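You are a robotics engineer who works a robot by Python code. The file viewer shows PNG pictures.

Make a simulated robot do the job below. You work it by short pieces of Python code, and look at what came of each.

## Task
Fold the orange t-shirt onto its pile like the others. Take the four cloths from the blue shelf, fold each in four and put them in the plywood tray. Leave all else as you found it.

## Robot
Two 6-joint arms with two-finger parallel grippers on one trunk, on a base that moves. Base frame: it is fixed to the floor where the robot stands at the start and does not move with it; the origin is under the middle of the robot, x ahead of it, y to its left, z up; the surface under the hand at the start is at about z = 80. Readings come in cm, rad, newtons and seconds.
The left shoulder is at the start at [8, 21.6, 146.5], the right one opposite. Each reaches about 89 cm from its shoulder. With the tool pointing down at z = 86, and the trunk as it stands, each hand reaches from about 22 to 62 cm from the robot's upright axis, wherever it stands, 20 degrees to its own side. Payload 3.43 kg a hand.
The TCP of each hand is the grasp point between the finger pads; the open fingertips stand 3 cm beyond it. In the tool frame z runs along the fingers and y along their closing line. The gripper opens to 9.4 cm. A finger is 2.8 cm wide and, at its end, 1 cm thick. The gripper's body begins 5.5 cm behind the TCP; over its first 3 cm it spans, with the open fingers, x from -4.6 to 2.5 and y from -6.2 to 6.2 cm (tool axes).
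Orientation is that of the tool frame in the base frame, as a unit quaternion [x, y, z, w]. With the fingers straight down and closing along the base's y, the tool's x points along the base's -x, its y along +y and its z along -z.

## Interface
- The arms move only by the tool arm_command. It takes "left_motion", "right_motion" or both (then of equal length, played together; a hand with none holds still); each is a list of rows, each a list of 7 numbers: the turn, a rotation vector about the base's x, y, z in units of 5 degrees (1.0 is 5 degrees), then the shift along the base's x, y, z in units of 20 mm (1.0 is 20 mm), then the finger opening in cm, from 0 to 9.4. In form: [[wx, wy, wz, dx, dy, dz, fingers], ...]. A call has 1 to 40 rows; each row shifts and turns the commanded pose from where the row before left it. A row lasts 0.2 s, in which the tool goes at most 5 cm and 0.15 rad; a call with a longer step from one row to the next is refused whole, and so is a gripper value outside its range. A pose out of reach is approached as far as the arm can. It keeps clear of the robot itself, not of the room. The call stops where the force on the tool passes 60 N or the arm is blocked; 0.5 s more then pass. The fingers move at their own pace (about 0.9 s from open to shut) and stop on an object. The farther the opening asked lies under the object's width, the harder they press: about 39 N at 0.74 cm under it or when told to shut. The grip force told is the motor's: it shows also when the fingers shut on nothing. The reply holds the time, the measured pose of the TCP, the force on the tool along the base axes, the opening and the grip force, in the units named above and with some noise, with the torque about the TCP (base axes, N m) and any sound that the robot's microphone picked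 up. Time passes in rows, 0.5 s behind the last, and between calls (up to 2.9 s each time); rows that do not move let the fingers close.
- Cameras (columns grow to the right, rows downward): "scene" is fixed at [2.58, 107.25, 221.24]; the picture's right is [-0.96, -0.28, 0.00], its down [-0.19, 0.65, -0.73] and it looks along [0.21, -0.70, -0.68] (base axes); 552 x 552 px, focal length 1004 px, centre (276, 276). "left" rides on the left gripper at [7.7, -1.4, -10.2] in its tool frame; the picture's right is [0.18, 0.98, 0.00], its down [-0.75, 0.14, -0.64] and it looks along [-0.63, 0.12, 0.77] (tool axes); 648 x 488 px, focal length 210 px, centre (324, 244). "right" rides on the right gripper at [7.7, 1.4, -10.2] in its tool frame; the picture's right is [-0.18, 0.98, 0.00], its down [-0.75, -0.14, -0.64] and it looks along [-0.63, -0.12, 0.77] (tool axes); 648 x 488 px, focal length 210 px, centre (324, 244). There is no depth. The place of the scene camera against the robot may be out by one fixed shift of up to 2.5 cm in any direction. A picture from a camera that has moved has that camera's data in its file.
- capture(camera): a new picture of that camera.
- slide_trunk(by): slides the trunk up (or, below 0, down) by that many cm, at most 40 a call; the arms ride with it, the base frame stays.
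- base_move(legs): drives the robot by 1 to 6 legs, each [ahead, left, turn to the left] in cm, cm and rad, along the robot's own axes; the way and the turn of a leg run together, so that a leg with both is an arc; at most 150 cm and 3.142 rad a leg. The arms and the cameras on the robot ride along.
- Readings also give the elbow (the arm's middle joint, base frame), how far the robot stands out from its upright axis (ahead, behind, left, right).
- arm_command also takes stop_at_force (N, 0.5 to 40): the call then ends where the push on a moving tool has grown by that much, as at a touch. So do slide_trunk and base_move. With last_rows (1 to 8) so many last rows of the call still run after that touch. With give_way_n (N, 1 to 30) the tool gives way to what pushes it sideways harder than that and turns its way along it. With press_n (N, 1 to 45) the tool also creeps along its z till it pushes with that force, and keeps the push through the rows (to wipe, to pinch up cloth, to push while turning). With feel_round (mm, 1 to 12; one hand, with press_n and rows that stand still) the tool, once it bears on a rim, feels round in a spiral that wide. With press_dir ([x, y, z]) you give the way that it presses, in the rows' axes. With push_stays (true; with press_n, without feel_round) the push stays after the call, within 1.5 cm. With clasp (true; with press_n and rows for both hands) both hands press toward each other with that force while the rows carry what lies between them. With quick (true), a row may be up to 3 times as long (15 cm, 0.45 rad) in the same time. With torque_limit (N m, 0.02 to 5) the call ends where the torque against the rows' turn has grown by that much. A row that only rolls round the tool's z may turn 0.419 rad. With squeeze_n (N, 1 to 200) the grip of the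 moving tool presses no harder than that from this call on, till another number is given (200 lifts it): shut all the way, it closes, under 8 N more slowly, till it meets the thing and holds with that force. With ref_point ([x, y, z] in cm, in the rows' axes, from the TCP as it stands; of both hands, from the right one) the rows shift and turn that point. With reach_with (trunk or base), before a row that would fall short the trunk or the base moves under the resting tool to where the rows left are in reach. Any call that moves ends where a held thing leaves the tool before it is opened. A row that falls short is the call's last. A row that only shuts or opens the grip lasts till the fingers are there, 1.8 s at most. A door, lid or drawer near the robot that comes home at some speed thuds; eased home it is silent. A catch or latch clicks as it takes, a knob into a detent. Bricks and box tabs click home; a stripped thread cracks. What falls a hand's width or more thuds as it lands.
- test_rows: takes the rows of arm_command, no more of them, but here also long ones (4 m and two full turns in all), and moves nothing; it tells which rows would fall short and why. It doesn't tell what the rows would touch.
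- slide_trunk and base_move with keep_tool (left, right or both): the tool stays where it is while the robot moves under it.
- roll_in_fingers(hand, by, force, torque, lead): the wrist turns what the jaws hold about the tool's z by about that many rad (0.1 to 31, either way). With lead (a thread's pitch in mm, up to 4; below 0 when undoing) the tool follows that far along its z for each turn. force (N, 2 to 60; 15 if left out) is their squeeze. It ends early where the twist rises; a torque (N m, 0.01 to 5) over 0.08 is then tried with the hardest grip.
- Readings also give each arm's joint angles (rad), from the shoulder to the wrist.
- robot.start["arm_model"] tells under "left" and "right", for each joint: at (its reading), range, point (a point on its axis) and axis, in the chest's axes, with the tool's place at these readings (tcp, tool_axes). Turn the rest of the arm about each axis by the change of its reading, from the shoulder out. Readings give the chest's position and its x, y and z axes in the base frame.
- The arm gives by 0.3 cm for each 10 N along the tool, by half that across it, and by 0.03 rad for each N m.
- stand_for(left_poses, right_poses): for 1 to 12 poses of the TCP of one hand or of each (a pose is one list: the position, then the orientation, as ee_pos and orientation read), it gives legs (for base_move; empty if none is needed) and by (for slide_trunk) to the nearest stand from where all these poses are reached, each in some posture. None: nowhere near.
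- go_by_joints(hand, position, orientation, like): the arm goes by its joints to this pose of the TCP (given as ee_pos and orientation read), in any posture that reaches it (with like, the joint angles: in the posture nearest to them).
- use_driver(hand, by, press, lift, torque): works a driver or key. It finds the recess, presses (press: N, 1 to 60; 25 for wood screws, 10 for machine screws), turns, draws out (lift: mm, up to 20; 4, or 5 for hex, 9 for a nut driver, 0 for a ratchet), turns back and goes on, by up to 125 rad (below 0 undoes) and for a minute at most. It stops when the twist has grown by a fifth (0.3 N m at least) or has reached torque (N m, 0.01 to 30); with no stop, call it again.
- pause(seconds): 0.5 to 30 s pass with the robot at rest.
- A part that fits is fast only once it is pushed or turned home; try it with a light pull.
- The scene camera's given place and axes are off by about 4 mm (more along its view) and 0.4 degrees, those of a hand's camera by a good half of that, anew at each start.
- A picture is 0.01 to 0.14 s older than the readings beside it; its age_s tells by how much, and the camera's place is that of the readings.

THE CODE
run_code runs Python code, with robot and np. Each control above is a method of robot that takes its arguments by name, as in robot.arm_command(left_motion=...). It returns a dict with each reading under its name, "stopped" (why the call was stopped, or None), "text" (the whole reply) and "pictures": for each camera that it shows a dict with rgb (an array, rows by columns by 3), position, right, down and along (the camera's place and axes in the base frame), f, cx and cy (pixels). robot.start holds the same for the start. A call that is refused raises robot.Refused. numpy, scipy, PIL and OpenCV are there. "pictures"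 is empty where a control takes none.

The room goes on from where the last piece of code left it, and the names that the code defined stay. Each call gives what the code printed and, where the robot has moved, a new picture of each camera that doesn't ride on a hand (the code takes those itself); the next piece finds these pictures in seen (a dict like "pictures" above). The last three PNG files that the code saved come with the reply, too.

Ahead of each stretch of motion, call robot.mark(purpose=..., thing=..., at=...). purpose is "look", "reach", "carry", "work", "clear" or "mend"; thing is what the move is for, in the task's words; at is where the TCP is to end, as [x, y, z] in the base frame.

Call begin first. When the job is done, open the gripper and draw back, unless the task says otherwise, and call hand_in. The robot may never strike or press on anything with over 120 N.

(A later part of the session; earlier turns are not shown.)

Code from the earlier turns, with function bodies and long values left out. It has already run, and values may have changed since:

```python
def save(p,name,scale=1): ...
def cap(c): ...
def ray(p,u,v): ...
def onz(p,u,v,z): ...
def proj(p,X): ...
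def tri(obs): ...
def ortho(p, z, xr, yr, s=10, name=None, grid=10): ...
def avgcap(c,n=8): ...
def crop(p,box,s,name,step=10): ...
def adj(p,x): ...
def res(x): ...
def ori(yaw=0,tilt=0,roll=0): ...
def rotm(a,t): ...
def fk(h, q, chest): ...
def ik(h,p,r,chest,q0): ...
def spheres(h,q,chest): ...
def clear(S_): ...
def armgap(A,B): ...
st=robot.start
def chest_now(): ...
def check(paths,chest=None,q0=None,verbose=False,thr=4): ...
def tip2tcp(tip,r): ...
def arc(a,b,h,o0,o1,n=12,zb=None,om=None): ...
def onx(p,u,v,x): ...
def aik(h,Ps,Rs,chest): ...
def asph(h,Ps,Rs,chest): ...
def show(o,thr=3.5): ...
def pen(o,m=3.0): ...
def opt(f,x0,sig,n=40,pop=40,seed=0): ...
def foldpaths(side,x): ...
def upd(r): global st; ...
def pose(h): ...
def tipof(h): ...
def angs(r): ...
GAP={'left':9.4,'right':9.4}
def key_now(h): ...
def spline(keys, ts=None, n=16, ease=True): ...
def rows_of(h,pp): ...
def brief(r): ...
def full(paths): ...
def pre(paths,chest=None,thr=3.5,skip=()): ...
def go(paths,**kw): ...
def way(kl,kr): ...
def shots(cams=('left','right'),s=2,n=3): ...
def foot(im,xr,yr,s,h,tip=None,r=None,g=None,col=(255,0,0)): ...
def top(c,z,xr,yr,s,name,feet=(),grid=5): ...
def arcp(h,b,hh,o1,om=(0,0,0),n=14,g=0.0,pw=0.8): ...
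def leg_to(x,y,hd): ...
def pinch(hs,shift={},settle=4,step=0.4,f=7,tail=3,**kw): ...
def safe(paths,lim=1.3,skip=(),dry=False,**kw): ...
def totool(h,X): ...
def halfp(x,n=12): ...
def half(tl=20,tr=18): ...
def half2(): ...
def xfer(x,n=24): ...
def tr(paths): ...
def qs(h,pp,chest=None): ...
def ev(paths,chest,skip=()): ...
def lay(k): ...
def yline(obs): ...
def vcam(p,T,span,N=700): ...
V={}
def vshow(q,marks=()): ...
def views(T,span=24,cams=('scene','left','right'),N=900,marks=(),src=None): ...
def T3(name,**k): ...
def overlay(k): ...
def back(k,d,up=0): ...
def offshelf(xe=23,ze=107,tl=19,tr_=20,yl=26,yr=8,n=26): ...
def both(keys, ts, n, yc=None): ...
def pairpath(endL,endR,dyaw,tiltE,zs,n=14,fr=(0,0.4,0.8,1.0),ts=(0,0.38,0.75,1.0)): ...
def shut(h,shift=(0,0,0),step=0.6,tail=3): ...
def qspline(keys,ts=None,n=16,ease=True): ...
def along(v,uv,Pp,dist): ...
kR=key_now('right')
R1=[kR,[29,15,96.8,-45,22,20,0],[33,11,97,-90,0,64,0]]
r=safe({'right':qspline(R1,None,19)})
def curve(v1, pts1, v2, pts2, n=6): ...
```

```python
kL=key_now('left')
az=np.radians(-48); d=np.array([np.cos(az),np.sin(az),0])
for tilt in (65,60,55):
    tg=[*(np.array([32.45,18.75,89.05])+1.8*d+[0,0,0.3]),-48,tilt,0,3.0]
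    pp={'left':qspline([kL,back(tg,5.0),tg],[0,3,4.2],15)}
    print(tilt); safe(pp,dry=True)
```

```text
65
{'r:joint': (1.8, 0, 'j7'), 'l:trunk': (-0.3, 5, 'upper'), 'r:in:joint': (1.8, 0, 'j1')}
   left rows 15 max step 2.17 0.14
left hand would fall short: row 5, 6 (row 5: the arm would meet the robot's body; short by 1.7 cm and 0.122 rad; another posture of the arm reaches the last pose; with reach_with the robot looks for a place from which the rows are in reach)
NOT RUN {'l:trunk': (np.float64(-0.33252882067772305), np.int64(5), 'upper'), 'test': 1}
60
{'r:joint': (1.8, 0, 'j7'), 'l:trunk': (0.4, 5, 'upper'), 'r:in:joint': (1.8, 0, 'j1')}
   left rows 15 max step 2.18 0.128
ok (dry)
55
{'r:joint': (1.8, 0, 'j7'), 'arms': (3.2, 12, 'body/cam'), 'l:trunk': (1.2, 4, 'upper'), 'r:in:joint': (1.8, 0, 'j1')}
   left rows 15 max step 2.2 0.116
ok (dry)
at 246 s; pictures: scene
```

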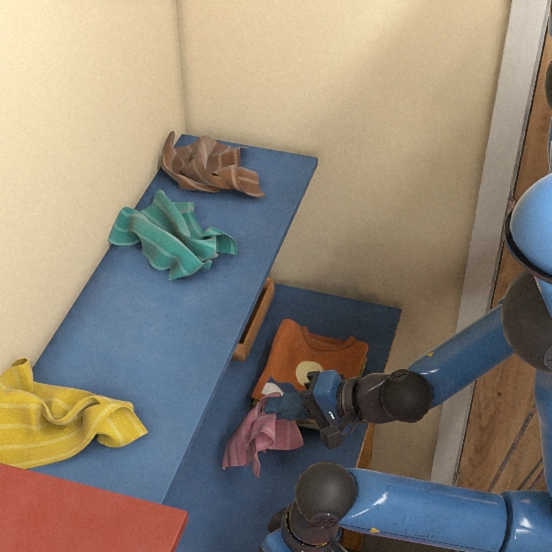

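```python
tg=[*(np.array([32.45,18.75,89.05])+1.8*d+[0,0,0.3]),-49,63,0,3.0]
pp={'left':qspline([kL,[27.5,28.5,92.8,-46,38,3,3.2],back(tg,4.5),tg],[0,1.6,3,4.2],15)}
robot.mark(purpose='mend',thing='pink cloth',at=[31.9,19.4,90.7])
r=safe(pp)
if r: shots(('scene','left','right'),n=4); views([33,18.5,90],span=13)
```

```text
{'r:joint': (1.8, 0, 'j7'), 'l:trunk': (2.1, 4, 'upper'), 'r:in:joint': (1.8, 0, 'j1')}
   left rows 15 max step 2.34 0.155
Traceback (most recent call last):
  File "code111", line 5, in <module>
    r=safe(pp)
  File "code29", line 9, in safe
    return go(paths,**kw)
  File "code11", line 49, in go
    r=upd(robot.arm_command(**a,**kw))
          ~~~~~~~~~~~~~~~~~^^^^^^^^^^
Refused: row 8 steps farther than a row can; nothing moved
at 246 s; pictures: scene
```

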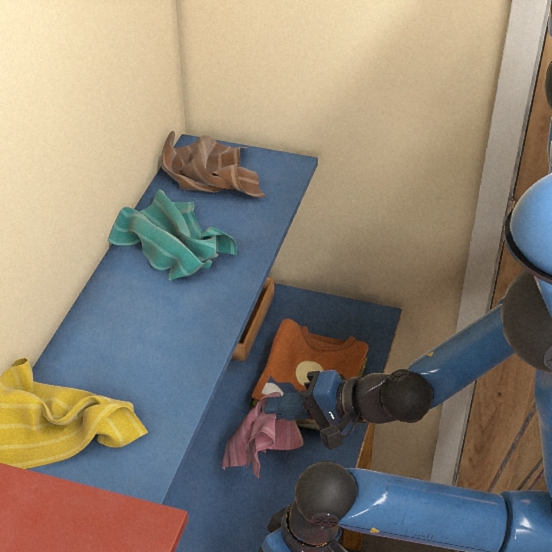

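```python
GAP['left']=3.4
def plan(K,ts=None,n=6,vmax=2.8,wmax=0.14,ease=True):
    while True:
        pp={h:qspline(k,ts[h] if isinstance(ts,dict) else ts,n,ease) for h,k in K.items()}
        d=max(np.linalg.norm(a[0]-b[0]) for p in pp.values() for a,b in zip(p,p[1:])); w=max((a[1]*b[1].inv()).magnitude() for p in pp.values() for a,b in zip(p,p[1:]))
        if (d<=vmax and w<=wmax) or n>=40: return pp
        n+=1
pp=plan({'left':[kL,[27.5,28.5,92.8,-46,38,3,3.2],back(tg,4.5),tg]},[0,1.6,3,4.2],15)
r=safe(pp)
if r: shots(('scene','left','right'),n=4); views([33,18.5,90],span=13)
```

```text
{'r:joint': (1.8, 0, 'j7'), 'l:trunk': (2.1, 5, 'upper'), 'r:in:joint': (1.8, 0, 'j1')}
   left rows 17 max step 2.07 0.137
t 250.0 stopped: None chest [-12.01  12.04 150.11  -0.  ]
  left tip [33.67 17.38 89.32] ang [-48.7  62.9   0.2] F [-1.7, 0.2, 2.5] gap 3.21 grip 0.0
  right tip [33.04 10.98 96.95] ang [-90.2   0.3  63.9] F [1.6, -1.2, -1.3] gap 0.27 grip 10.9
  >> left joints allow a turn about the tool's z of: [1.396, -4.538]
at 250 s; pictures: scene, a.png, b.png, c.png
```

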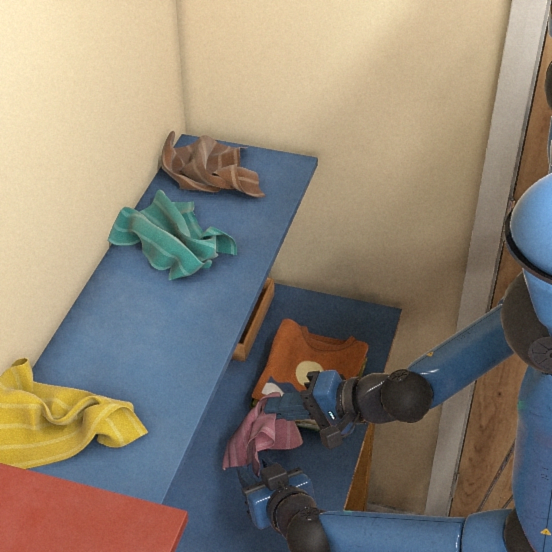

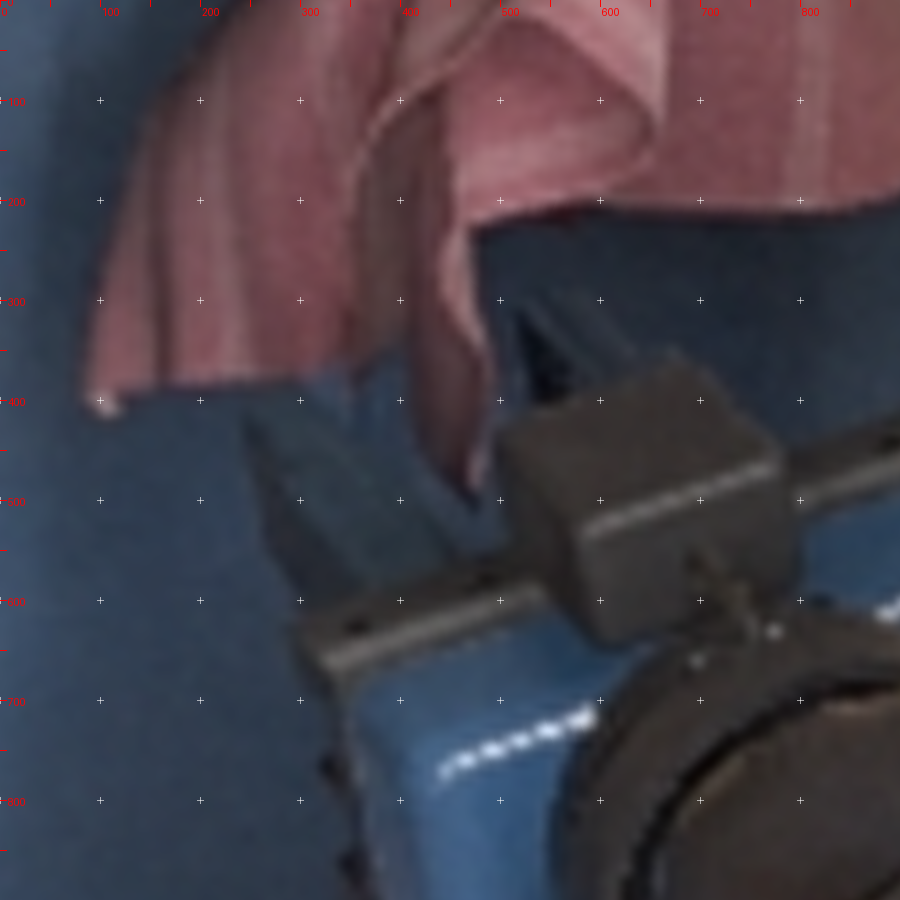

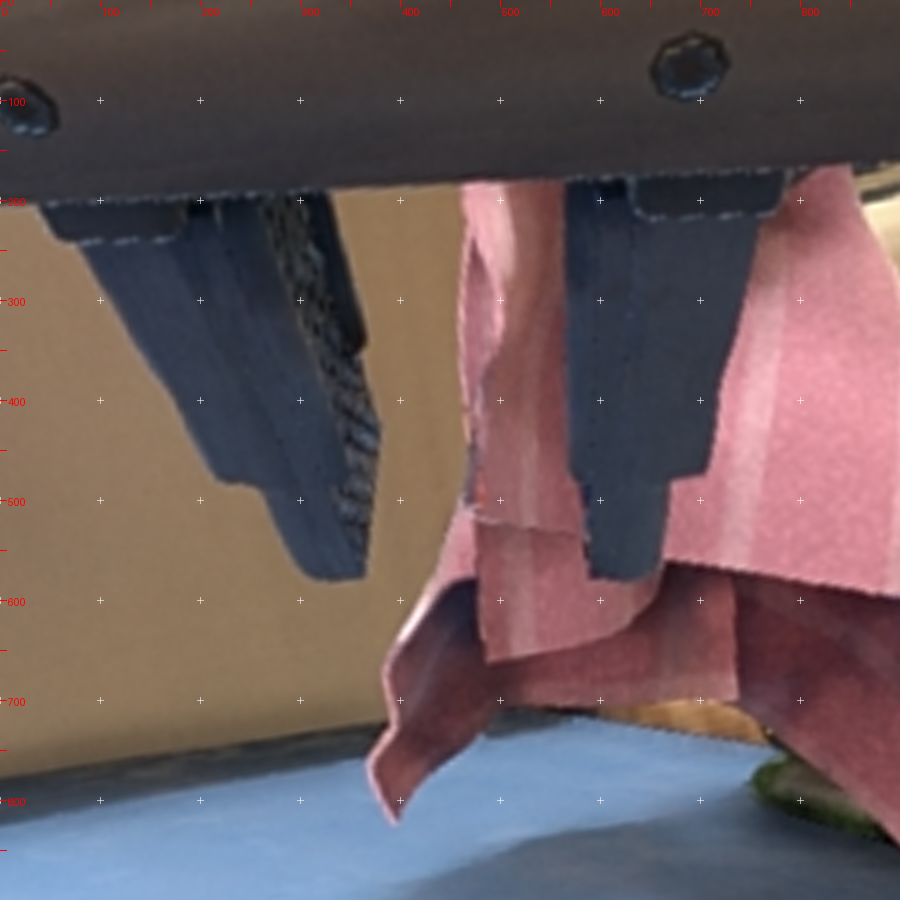

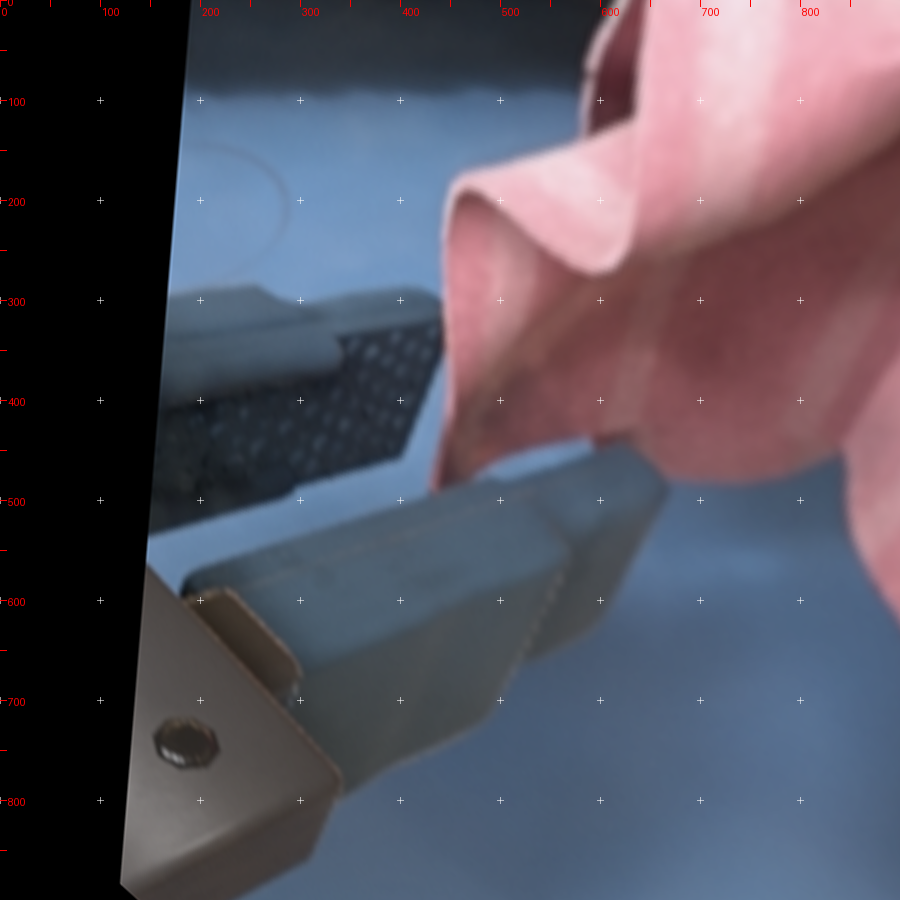

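```python
r=shut('left',(0,0,0),step=1.0,tail=3)
kL=key_now('left'); kR=key_now('right')
if st['left_finger_gap']>0.1:
    L=[kL,[33.3,18.3,89.8,-50,60,1,0],[32,23,96,-62,34,16,0],[31,24.5,106,-50,18,20,0],[31,24,111,-22,24,9,0]]
    Rr=[kR,[32.6,10.8,97.2,-90,0,64,2.2],[29,8.5,98.5,-70,22,56,3.2],[26,9.5,98,-25,43,22,3.4],[25.5,12.5,96.5,15,44,0,3.4]]
    pp=plan({'left':L,'right':Rr},[0,0.6,2,3.3,4.6],20)
    robot.mark(purpose='mend',thing='pink cloth',at=[30,24,113.7])
    r=safe(pp)
    if r: shots(('scene','left','right'),n=4); views([30,21,94],span=28)
```

```text
t 252.0 stopped: None chest [-12.03  12.04 150.11  -0.  ]
  left tip [33.7  17.39 89.34] ang [-48.7  62.9   0.1] F [-1.4, -0.2, 2.0] gap 0.18 grip 39.0
  right tip [33.03 10.98 96.95] ang [-90.2   0.3  63.9] F [1.6, -1.2, -1.4] gap 0.27 grip 11.7
  >> left joints allow a turn about the tool's z of: [1.396, -4.538]
{'l:joint': (2.6, 29, 'j6'), 'r:joint': (1.7, 5, 'j7'), 'r:in:joint': (1.3, 19, 'j1')}
   left rows 29 max step 1.88 0.083
   right rows 29 max step 0.78 0.137
t 258.3 stopped: None chest [-12.03  12.05 150.11  -0.  ]
  left tip [ 31.02  23.99 110.99] ang [-22.   23.9   8.7] F [-0.5, 1.5, -1.8] gap 0.18 grip 39.1
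  right tip [25.54 12.44 96.51] ang [14.7 44.   0.4] F [0.1, 0.4, -3.0] gap 3.36 grip 0.0
  >> left joints allow a turn about the tool's z of: [2.793, -2.967]
  >> right joints allow a turn about the tool's z of: [2.094, -3.665]
at 260 s; pictures: scene, a.png, b.png, c.png
```

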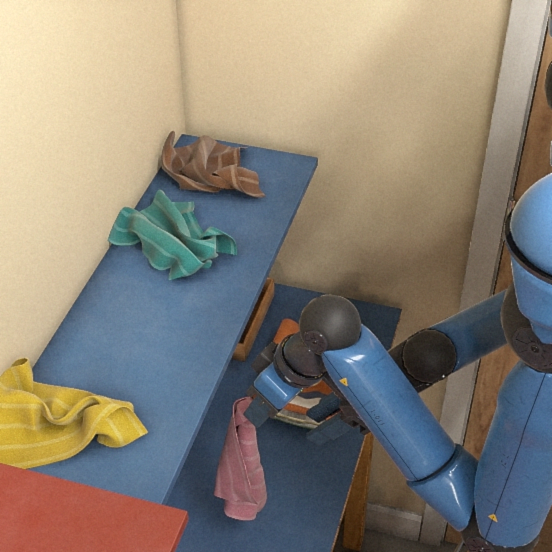

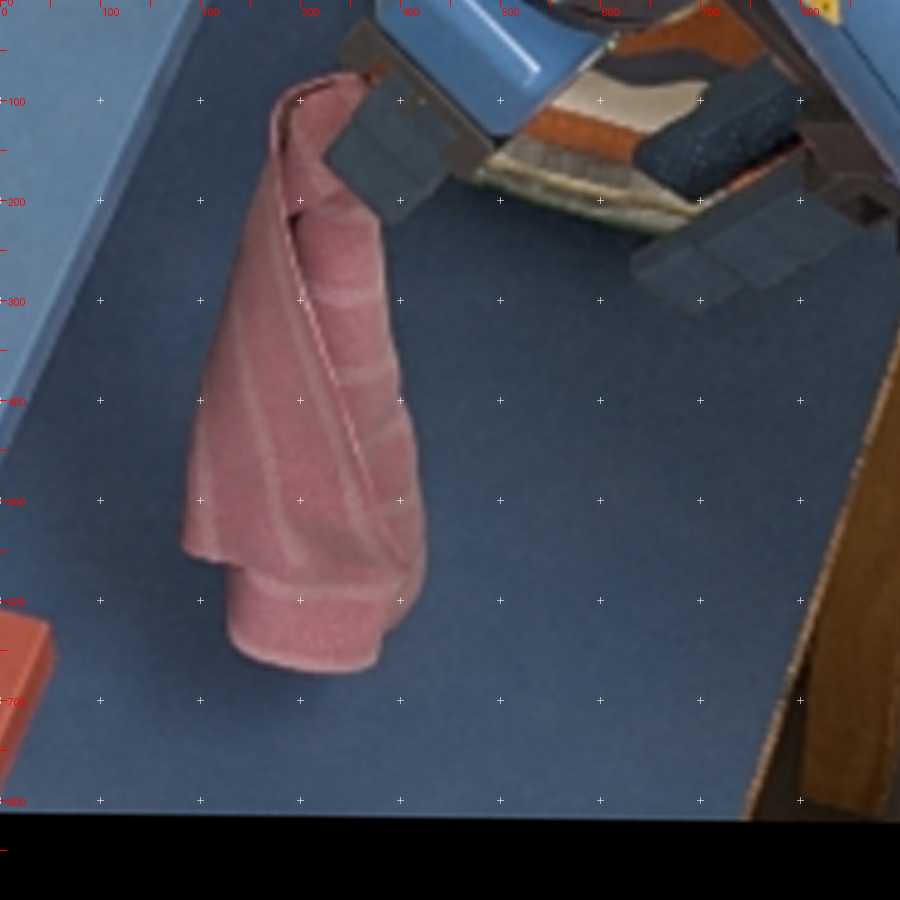

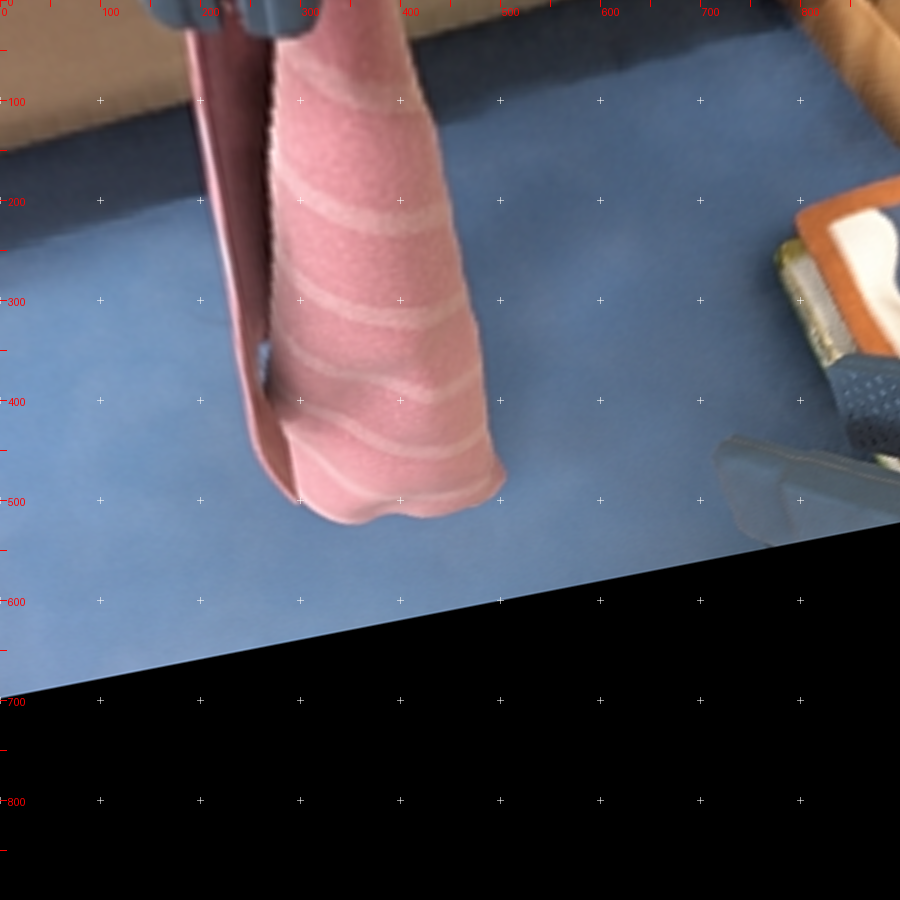

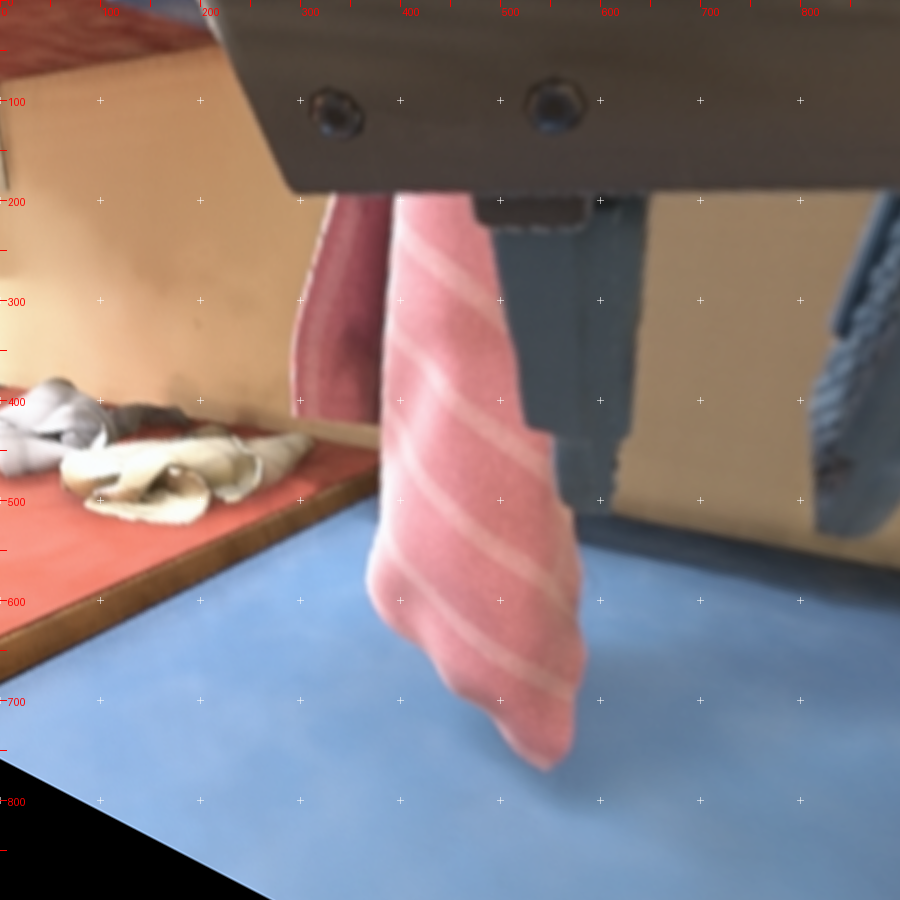

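```python
shots(('scene','left','right'),n=6); views([29.5,25.5,92],span=14)
```

```text
at 260 s; pictures: a.png, b.png, c.png
```

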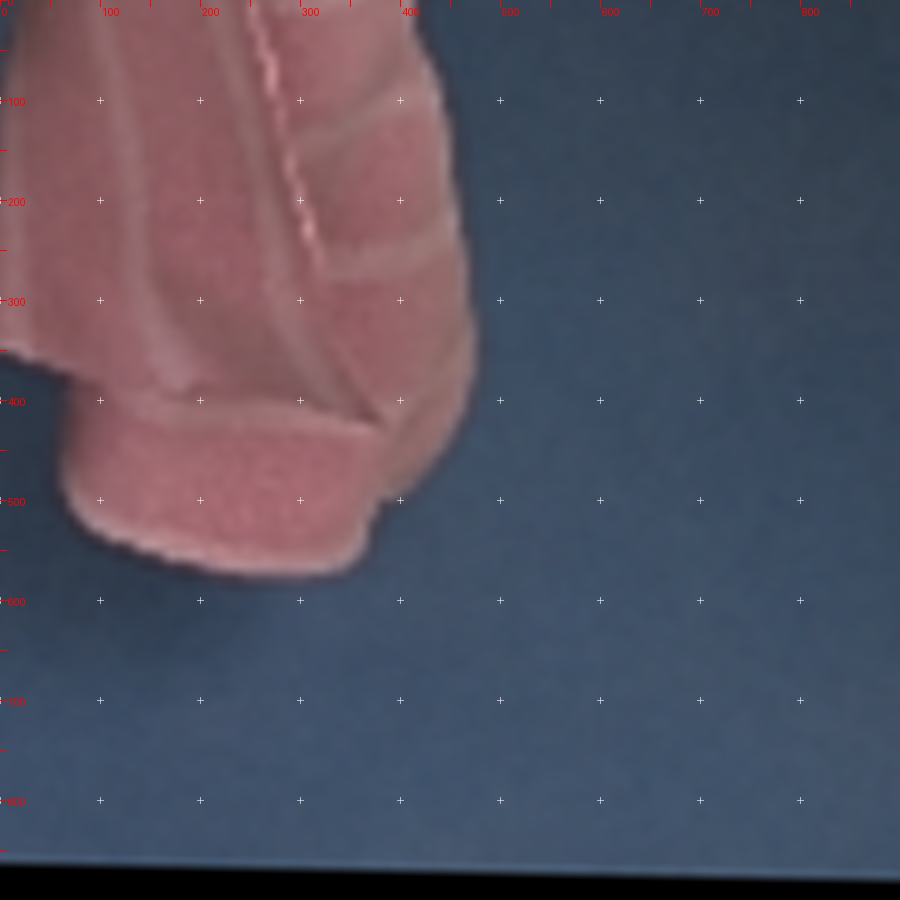

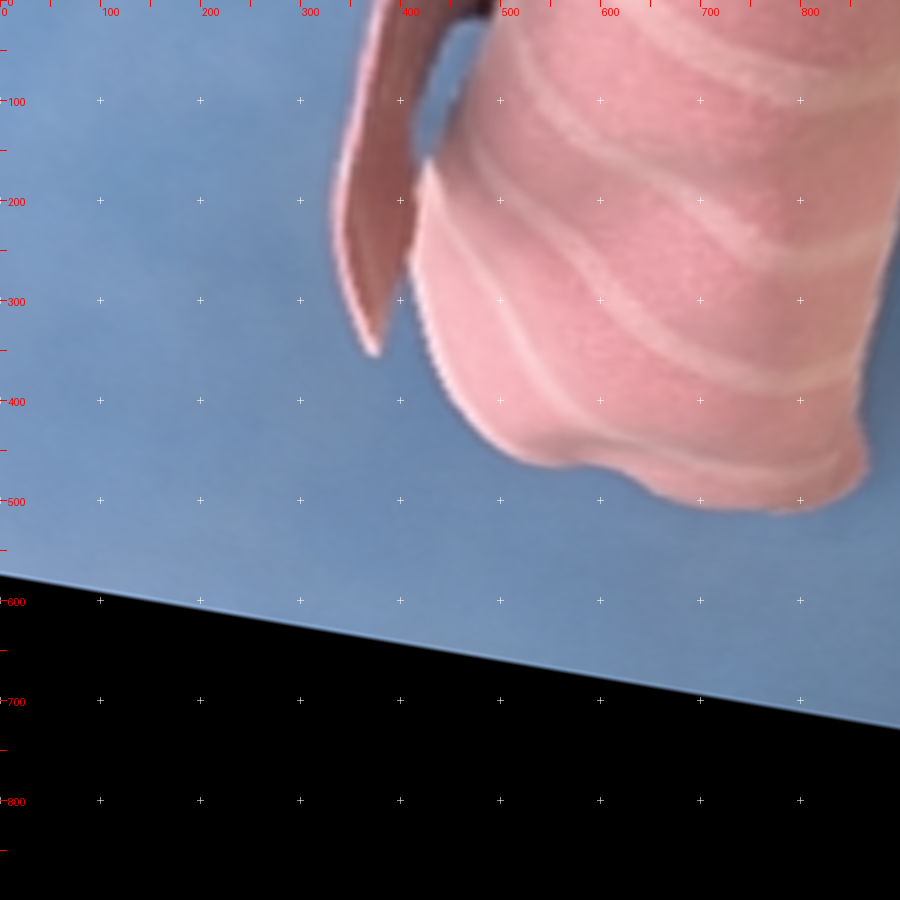

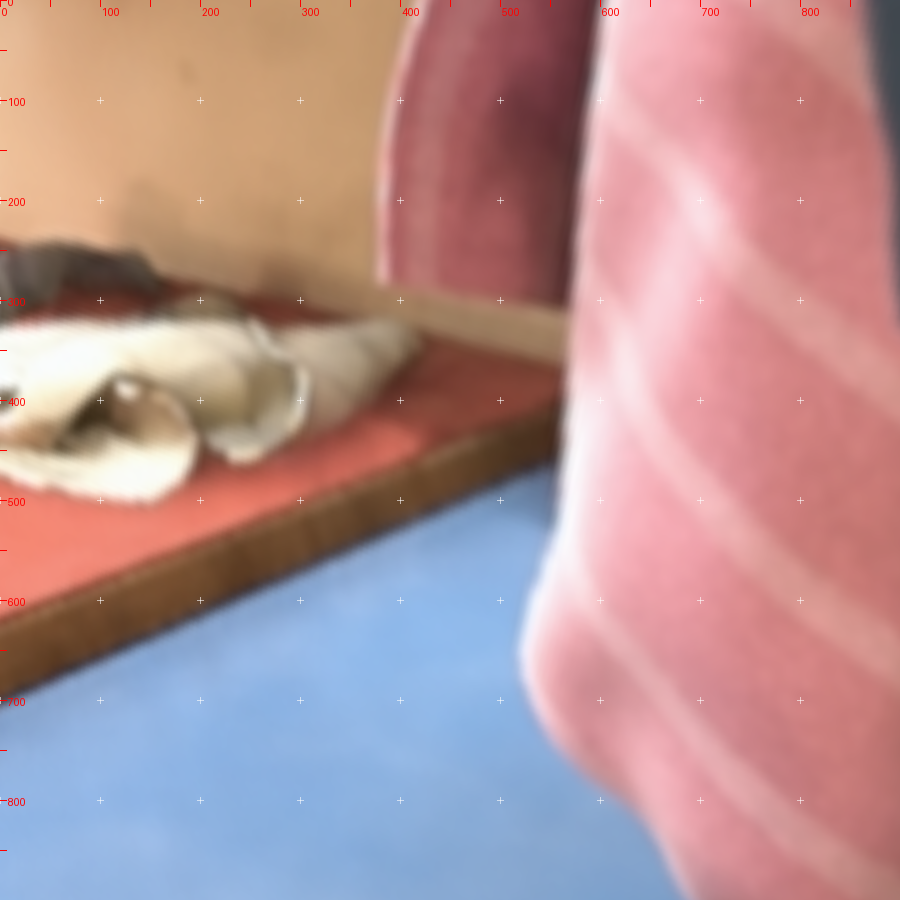

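```python
B=T3('B',s=(386,424),l=(376,355),r=(379,283))
print('hem'); curve(V['r'],[(379,283),(381,170),(420,0)],V['l'],[(376,355),(338,260),(332,200),(375,0)],4)
print('hem s'); curve(V['s'],[(386,424),(335,330),(320,260),(250,0)],V['r'],[(379,283),(381,170),(420,0),(470,-150)],4)
print('bottom'); curve(V['r'],[(379,283),(570,308)],V['s'],[(386,424),(280,400),(180,388),(70,372),(0,345)],5)
print('next'); curve(V['r'],[(600,30),(560,500),(520,660),(560,750)],V['l'],[(500,0),(430,160),(412,260),(440,380),(520,460),(650,490)],5)
```

```text
B [29.92 26.86 94.4 ] [[10.7, 0.9], [-19.9, 5.6], [21.9, -2.4]]
hem
   [379. 283.] [376. 355.] [29.72 26.76 94.52] 39.5
   [381. 187.] [376. 355.] [29.21 26.54 96.04] 8.4
   [399.  93.] [338. 260.] [30.05 26.97 97.29] 0.8
   [420.   0.] [337. 177.] [30.51 26.93 98.65] 1.0
hem s
   [386. 424.] [380. 238.] [29.94 27.31 95.03] 1.2
   [326. 289.] [415.  22.] [30.86 27.34 98.27] 0.2
   [289. 144.] [ 470. -150.] [ 31.58  26.78 100.82] 7.9
   [250.   0.] [ 470. -150.] [ 32.07  26.02 101.45] 158.0
bottom
   [379. 283.] [386. 424.] [29.92 27.09 94.44] 25.9
   [427. 289.] [366. 420.] [30.44 26.77 94.18] 0.4
   [474. 296.] [308. 406.] [31.44 26.61 93.9 ] 1.2
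   [522. 302.] [234. 394.] [32.67 26.54 93.57] 0.4
   [570. 308.] [154. 384.] [33.99 26.49 93.2 ] 0.0
next
   [600.  30.] [477.  52.] [32.7  25.15 98.14] 2.1
   [584. 213.] [438. 142.] [33.16 25.69 95.12] 3.4
   [569. 396.] [417. 230.] [33.47 26.07 91.79] 2.4
   [541. 577.] [438. 373.] [32.22 25.72 88.84] 0.5
   [560. 750.] [516. 456.] [31.49 24.43 86.29] 24.7
at 260 s; pictures: none, as the robot has not moved
```

```python
kL=key_now('left'); kR=key_now('right')
pp=plan({'left':[kL,[32,12,111.3,0,24,6,0]],'right':[kR,[25.3,12.8,97.8,14,54,0,3.0]]},None,12)
robot.mark(purpose='mend',thing='pink cloth',at=[31,12,114])
r=safe(pp,lim=1.0)
if r: shots(('scene','left','right'),n=6); views([30,14,95],span=14)
```

```text
{'l:joint': (0.2, 12, 'j6'), 'r:in:joint': (-0.4, 12, 'j1')}
   left rows 12 max step 1.35 0.04
   right rows 12 max step 0.12 0.019
NOT RUN {'l:joint': (np.float64(0.1874649855798305), np.int64(12), 'j6'), 'r:in:joint': (np.float64(-0.387162927140956), np.int64(12), 'j1')}
at 260 s; pictures: scene
```

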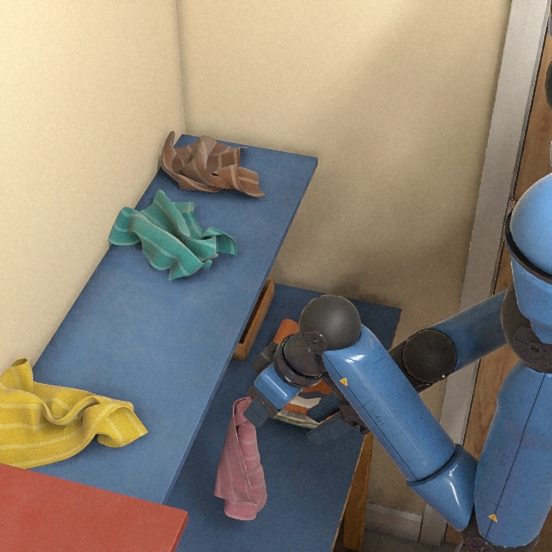

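```python
pp=plan({'left':[kL,[32.3,12,111.3,0,28,1,0]],'right':[kR,[25.8,12.5,97.8,18,49,0,3.0]]},None,12)
r=safe(pp,lim=1.0)
if r: shots(('scene','left','right'),n=6); views([30,14,95],span=14)
```

```text
{'l:joint': (2.5, 11, 'j6'), 'r:in:joint': (1.9, 5, 'j1')}
   left rows 12 max step 1.32 0.039
   right rows 12 max step 0.12 0.011
t 262.5 stopped: None chest [-12.02  12.02 150.11  -0.  ]
  left tip [ 32.26  12.01 111.32] ang [ 0.1 28.1  1.2] F [-0.3, 2.1, -0.1] gap 0.18 grip 39.4
  right tip [25.83 12.51 97.79] ang [17.9 49.  -0.2] F [2.3, -2.1, -2.2] gap 3.06 grip 0.1
  >> left joints allow a turn about the tool's z of: [3.491, -2.443]
  >> right joints allow a turn about the tool's z of: [2.094, -3.665]
at 264 s; pictures: scene, a.png, b.png, c.png
```

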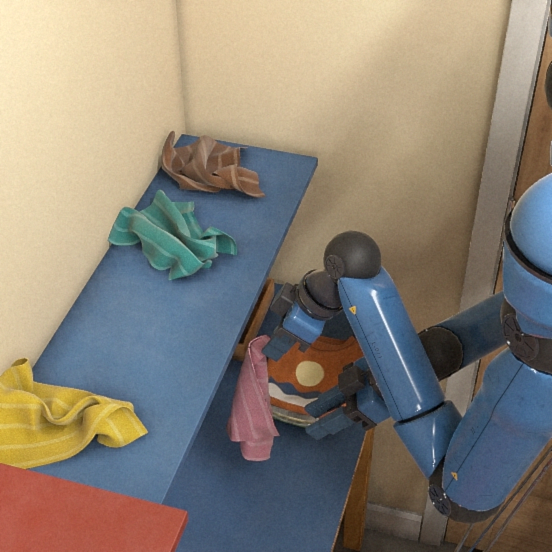

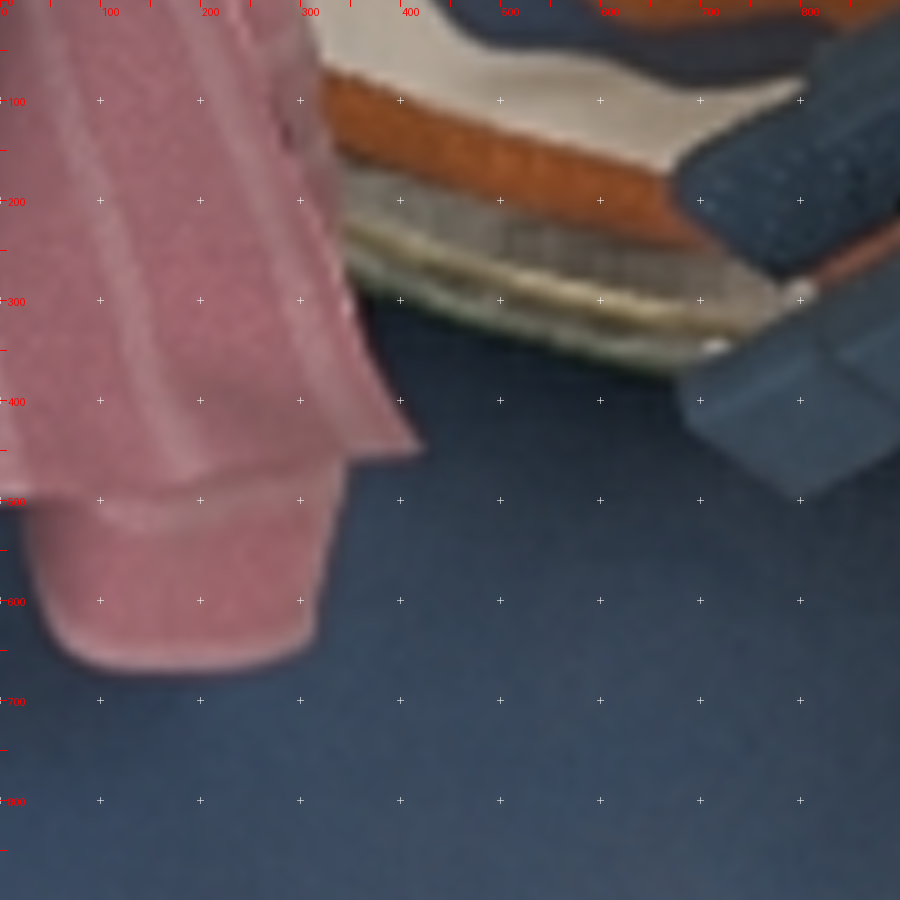

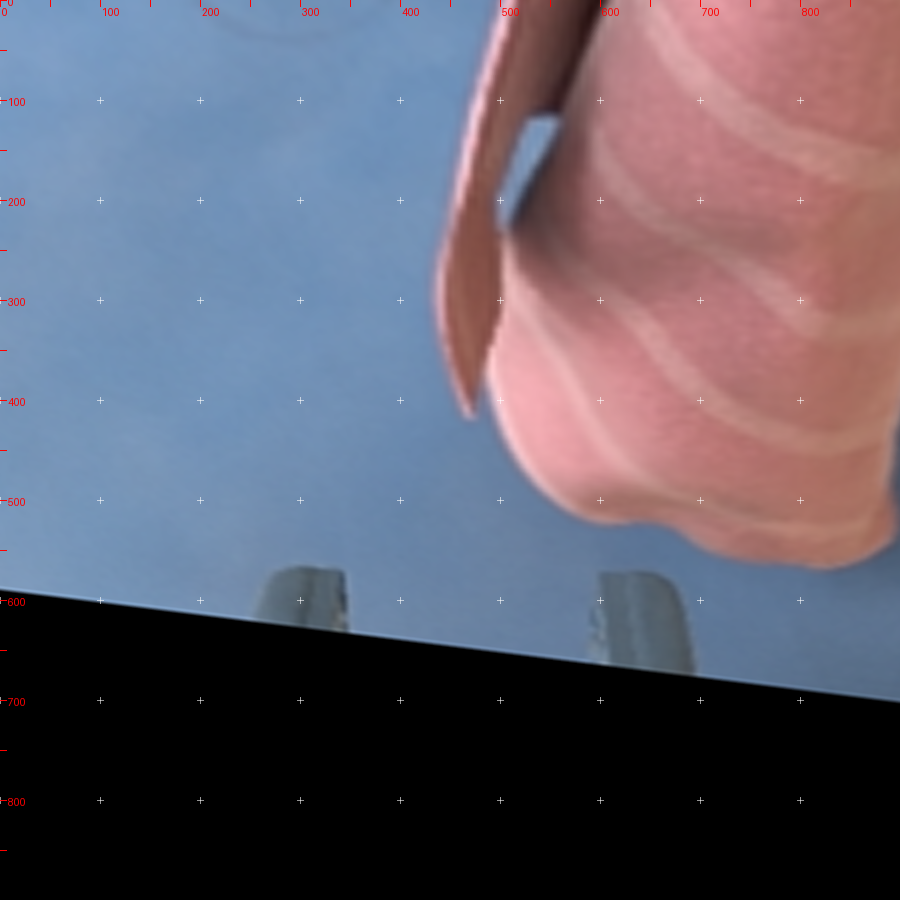

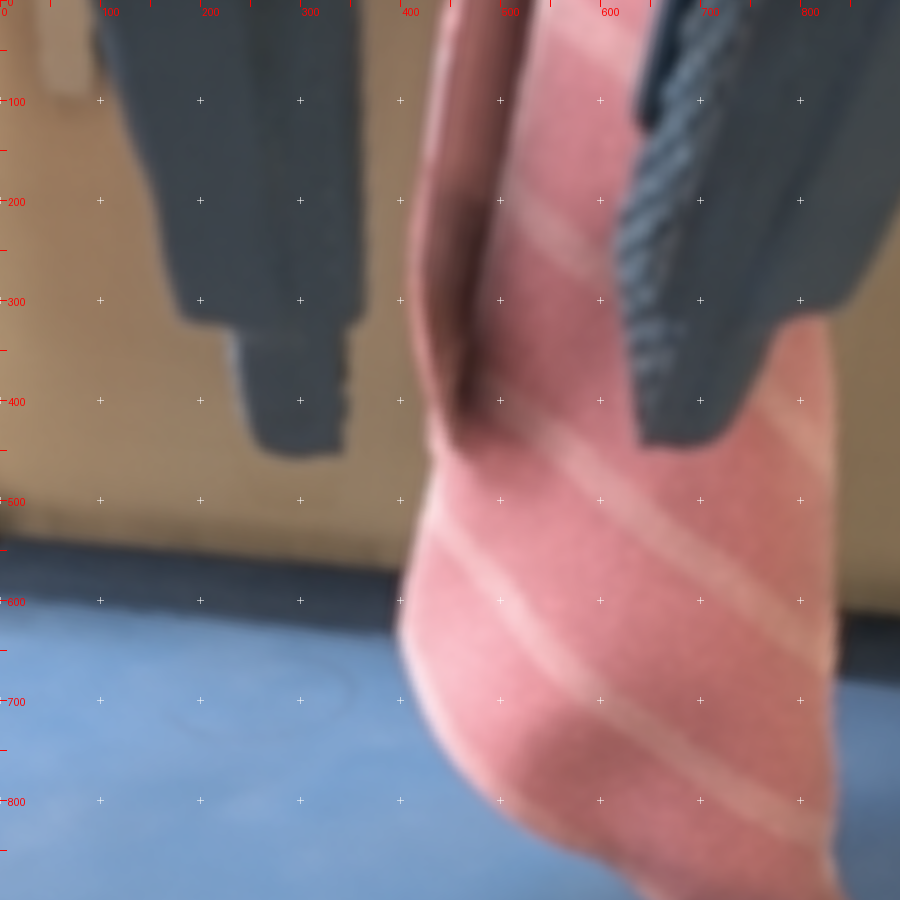

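```python
B=T3('B',s=(426,450),l=(471,419),r=(455,455)); T3('B sl',s=(426,450),l=(471,419))
print('hem'); curve(V['s'],[(426,450),(365,350),(325,220),(240,20)],V['l'],[(471,419),(440,330),(435,280),(455,170),(497,0)],4)
print('bottom'); curve(V['s'],[(426,450),(270,462),(180,488),(0,492)],V['l'],[(471,419),(502,300),(500,200),(525,115)],5)
```

```text
B [30.52 13.96 94.82] [[-7.4, -2.1], [-7.7, 8.3], [5.6, -2.5]]
B sl [30.53 13.91 94.85] [[-7.3, -5.6], [-4.7, 7.8]]
hem
   [426. 450.] [471. 419.] [30.53 13.91 94.85] 18.3
   [353. 312.] [441. 245.] [31.36 14.59 98.65] 0.9
   [301. 164.] [480.  69.] [ 32.23  14.36 101.63] 0.2
   [240.  20.] [497.   0.] [ 32.82  13.89 103.37] 113.7
bottom
   [426. 450.] [471. 419.] [30.53 13.91 94.85] 18.3
   [319. 458.] [486. 362.] [32.1  14.08 94.14] 1.7
   [214. 478.] [502. 297.] [33.77 14.33 93.37] 0.3
   [108. 490.] [500. 222.] [35.35 14.86 93.17] 1.1
   [  0. 492.] [514. 153.] [37.04 15.14 92.85] 1.6
at 264 s; pictures: none, as the robot has not moved
```

```python
kR=key_now('right')
tg=[32.35,14.95,94.7,13,54,0,3.0]
pp=plan({'right':[kR,back(tg,3.8),tg]},[0,1,2.2],8)
robot.mark(purpose='reach',thing='pink cloth',at=[30,14.4,96.5])
r=safe(pp,lim=1.0)
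if r: shots(('scene','left','right'),n=3); views([31.5,14.3,95.5],span=12)
```

```text
{'l:joint': (2.4, 0, 'j6'), 'r:in:joint': (1.4, 3, 'j1')}
   right rows 8 max step 1.26 0.042
t 265.8 stopped: None chest [-12.02  12.03 150.11  -0.  ]
  left tip [ 32.28  12.02 111.29] ang [-0.1 28.1  1.2] F [-0.4, 2.0, -0.3] gap 0.18 grip 39.5
  right tip [32.31 14.96 94.7 ] ang [13.1 53.9  0. ] F [2.1, -3.8, -3.4] gap 3.06 grip 0.1
  >> right joints allow a turn about the tool's z of: [2.094, -3.84]
at 266 s; pictures: scene, a.png, b.png, c.png
```

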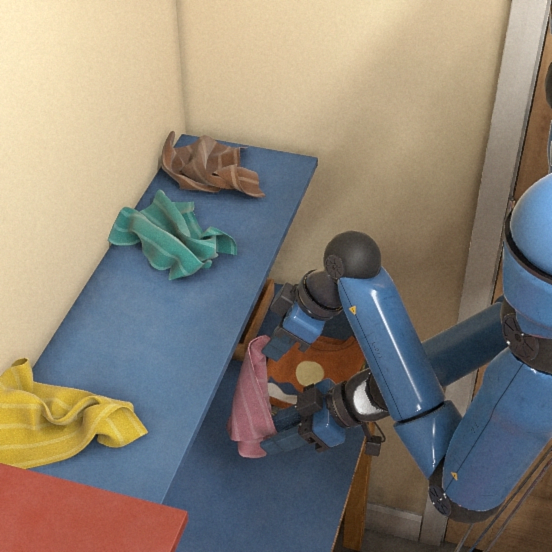

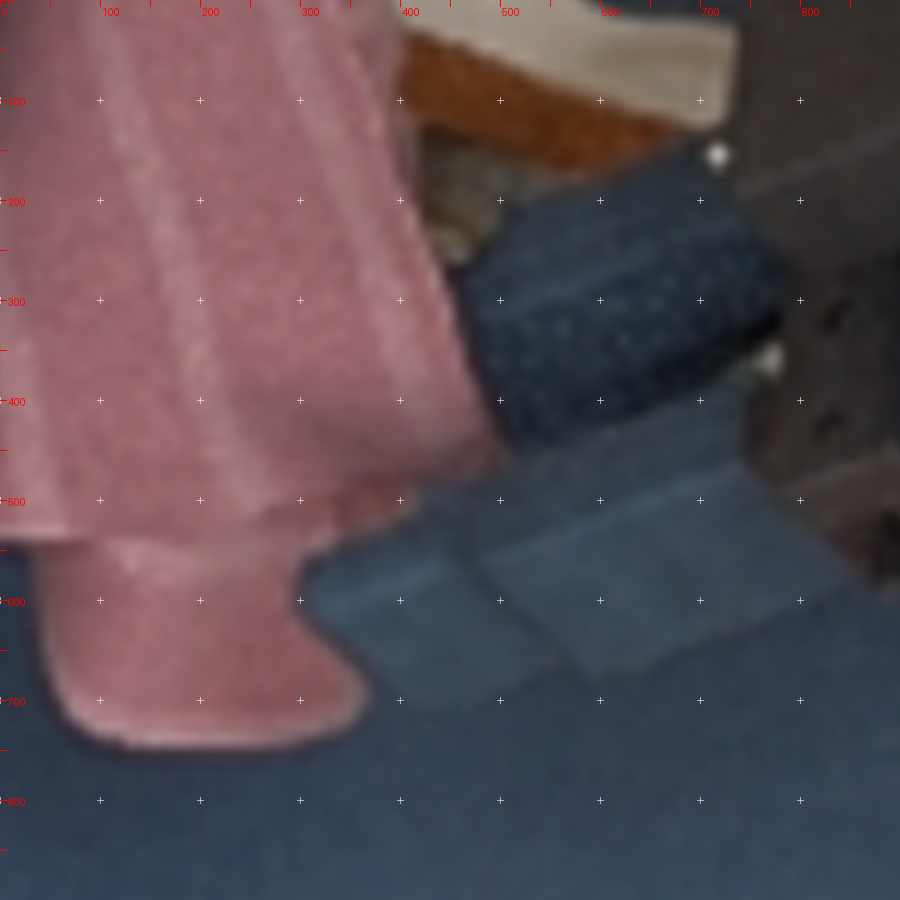

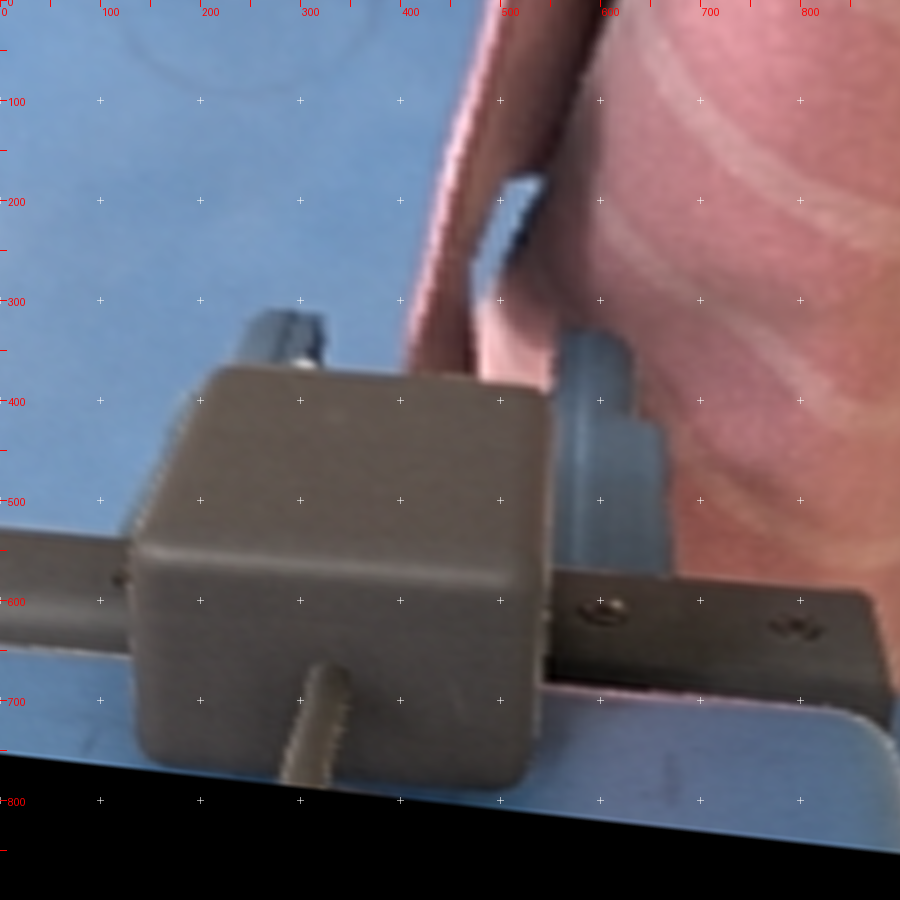

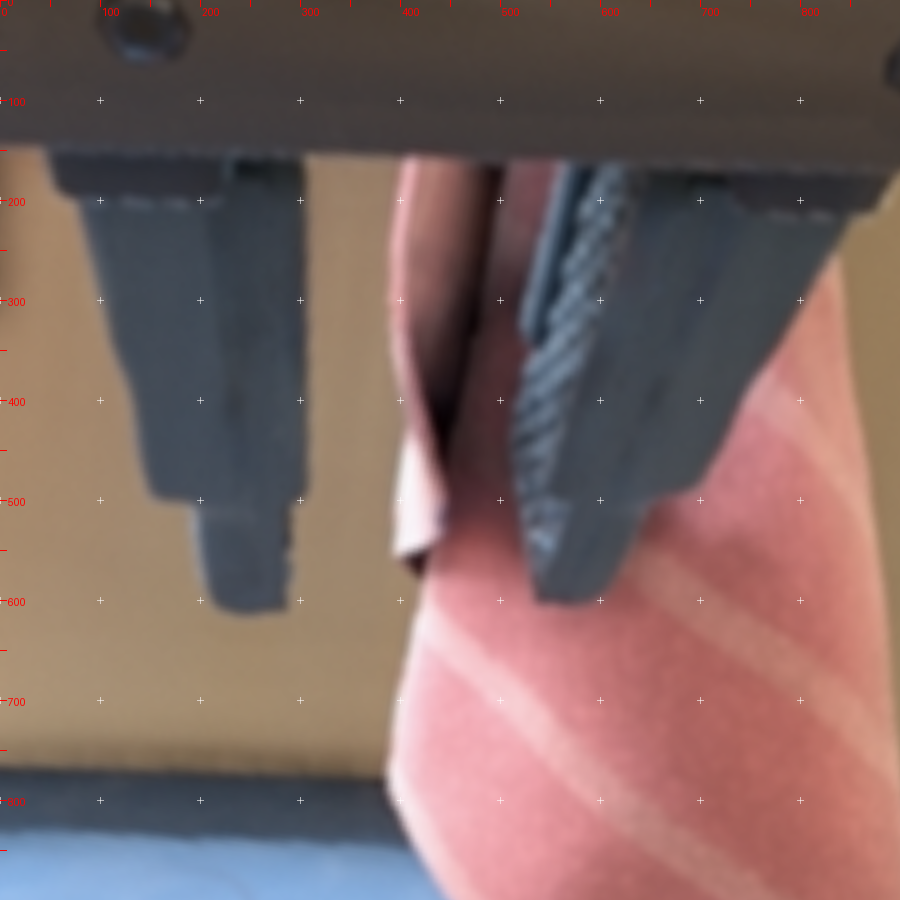

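```python
r=shut('right',(0,-0.2,0),step=1.0,tail=3)
kL=key_now('left'); kR=key_now('right')
def tipd(pp): return [round(float(np.linalg.norm((a[0]+3*a[1].apply([0,0,1]))-(b[0]+3*b[1].apply([0,0,1])))),1) for a,b in zip(pp['left'],pp['right'])]
if st['right_finger_gap']>0.1:
    L=[kL,[30.5,22,110.5,-35,20,14,0],[26,30.3,105.5,-80,-6,19,0],[20.5,32,103.2,-90,-17,16,0],[16.3,32.2,100,-90,-17,10,0]]
    Rr=[kR,[30,11,99,40,35,-9,0],[26,9.6,104,80,2,-18,0],[20.5,9.6,103.2,90,-8,-15,0],[16.3,9.5,100,90,-9,-7,0]]
    pp=plan({'left':L,'right':Rr},[0,1.3,2.8,3.7,4.5],24); print(tipd(pp))
    robot.mark(purpose='work',thing='pink cloth',at=[16,21,103])
    r=safe(pp,lim=1.0)
    if r: shots(('scene','left','right'),n=3)
```

```text
t 268.1 stopped: None chest [-12.03  12.03 150.11  -0.  ]
  left tip [ 32.28  12.02 111.29] ang [-0.1 28.1  1.2] F [-0.4, 1.9, -0.3] gap 0.18 grip 39.5
  right tip [32.25 14.82 94.72] ang [13.1 53.9  0. ] F [2.4, -3.0, -3.3] gap 0.18 grip 27.2
  >> right joints allow a turn about the tool's z of: [2.094, -3.84]
[16.8, 16.4, 16.0, 15.7, 15.4, 15.1, 15.0, 15.0, 15.2, 15.5, 15.9, 16.3, 16.7, 17.3, 18.0, 18.7, 19.6, 20.3, 20.8, 21.3, 21.7, 22.1, 22.3, 22.4, 22.5, 22.5, 22.6, 22.6, 22.7, 22.7, 22.7]
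{'l:joint': (1.9, 12, 'j6'), 'r:joint': (-0.4, 27, 'j6'), 'r:in:joint': (1.6, 28, 'j1')}
   left rows 30 max step 1.47 0.136
   right rows 30 max step 1.2 0.132
NOT RUN {'r:joint': (np.float64(-0.36611730664432685), np.int64(27), 'j6')}
at 268 s; pictures: scene
```

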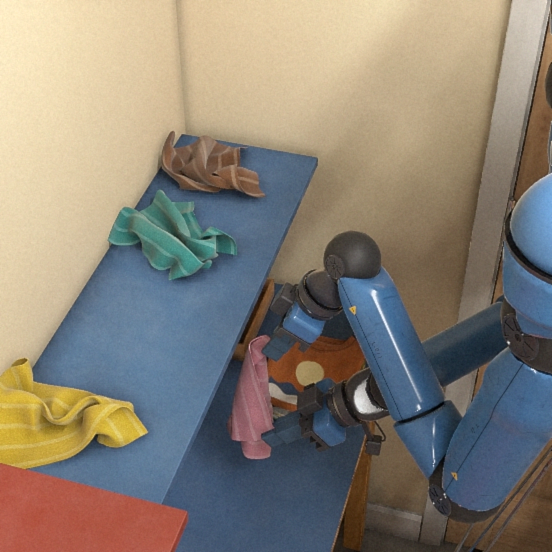

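```python
L=[kL,[30.5,22,110.5,-35,20,14,0],[26,30.3,105.5,-80,-6,19,0],[20.5,32,103.2,-90,-19,16,0],[16.3,32.2,99.5,-90,-20,10,0]]
Rr=[kR,[30,11,99,40,35,-9,0],[26,9.6,104,80,4,-18,0],[20.5,9.6,103.0,90,-2,-16,0],[16.3,9.6,99.5,90,-4,-9,0]]
pp=plan({'left':L,'right':Rr},[0,1.3,2.8,3.7,4.5],24)
r=safe(pp,lim=1.0)
if r: shots(('scene','left','right'),n=3)
```

```text
{'l:joint': (2.0, 11, 'j6'), 'r:joint': (1.9, 27, 'j6'), 'r:in:joint': (2.1, 29, 'j1')}
   left rows 29 max step 1.51 0.14
   right rows 29 max step 1.25 0.136
t 274.4 stopped: None chest [-12.04  12.03 150.11  -0.  ]
  left tip [16.27 32.14 99.54] ang [-89.7 -20.   10.3] F [0.5, -0.2, 1.6] gap 0.18 grip 39.1
  right tip [16.31  9.57 99.39] ang [90.3 -4.1 -8.8] F [0.3, 1.1, 0.2] gap 0.18 grip 27.3
  >> left joints allow a turn about the tool's z of: [1.745, -4.189]
  >> right joints allow a turn about the tool's z of: [3.665, -2.269]
at 275 s; pictures: scene, scene.png, left.png, right.png
```

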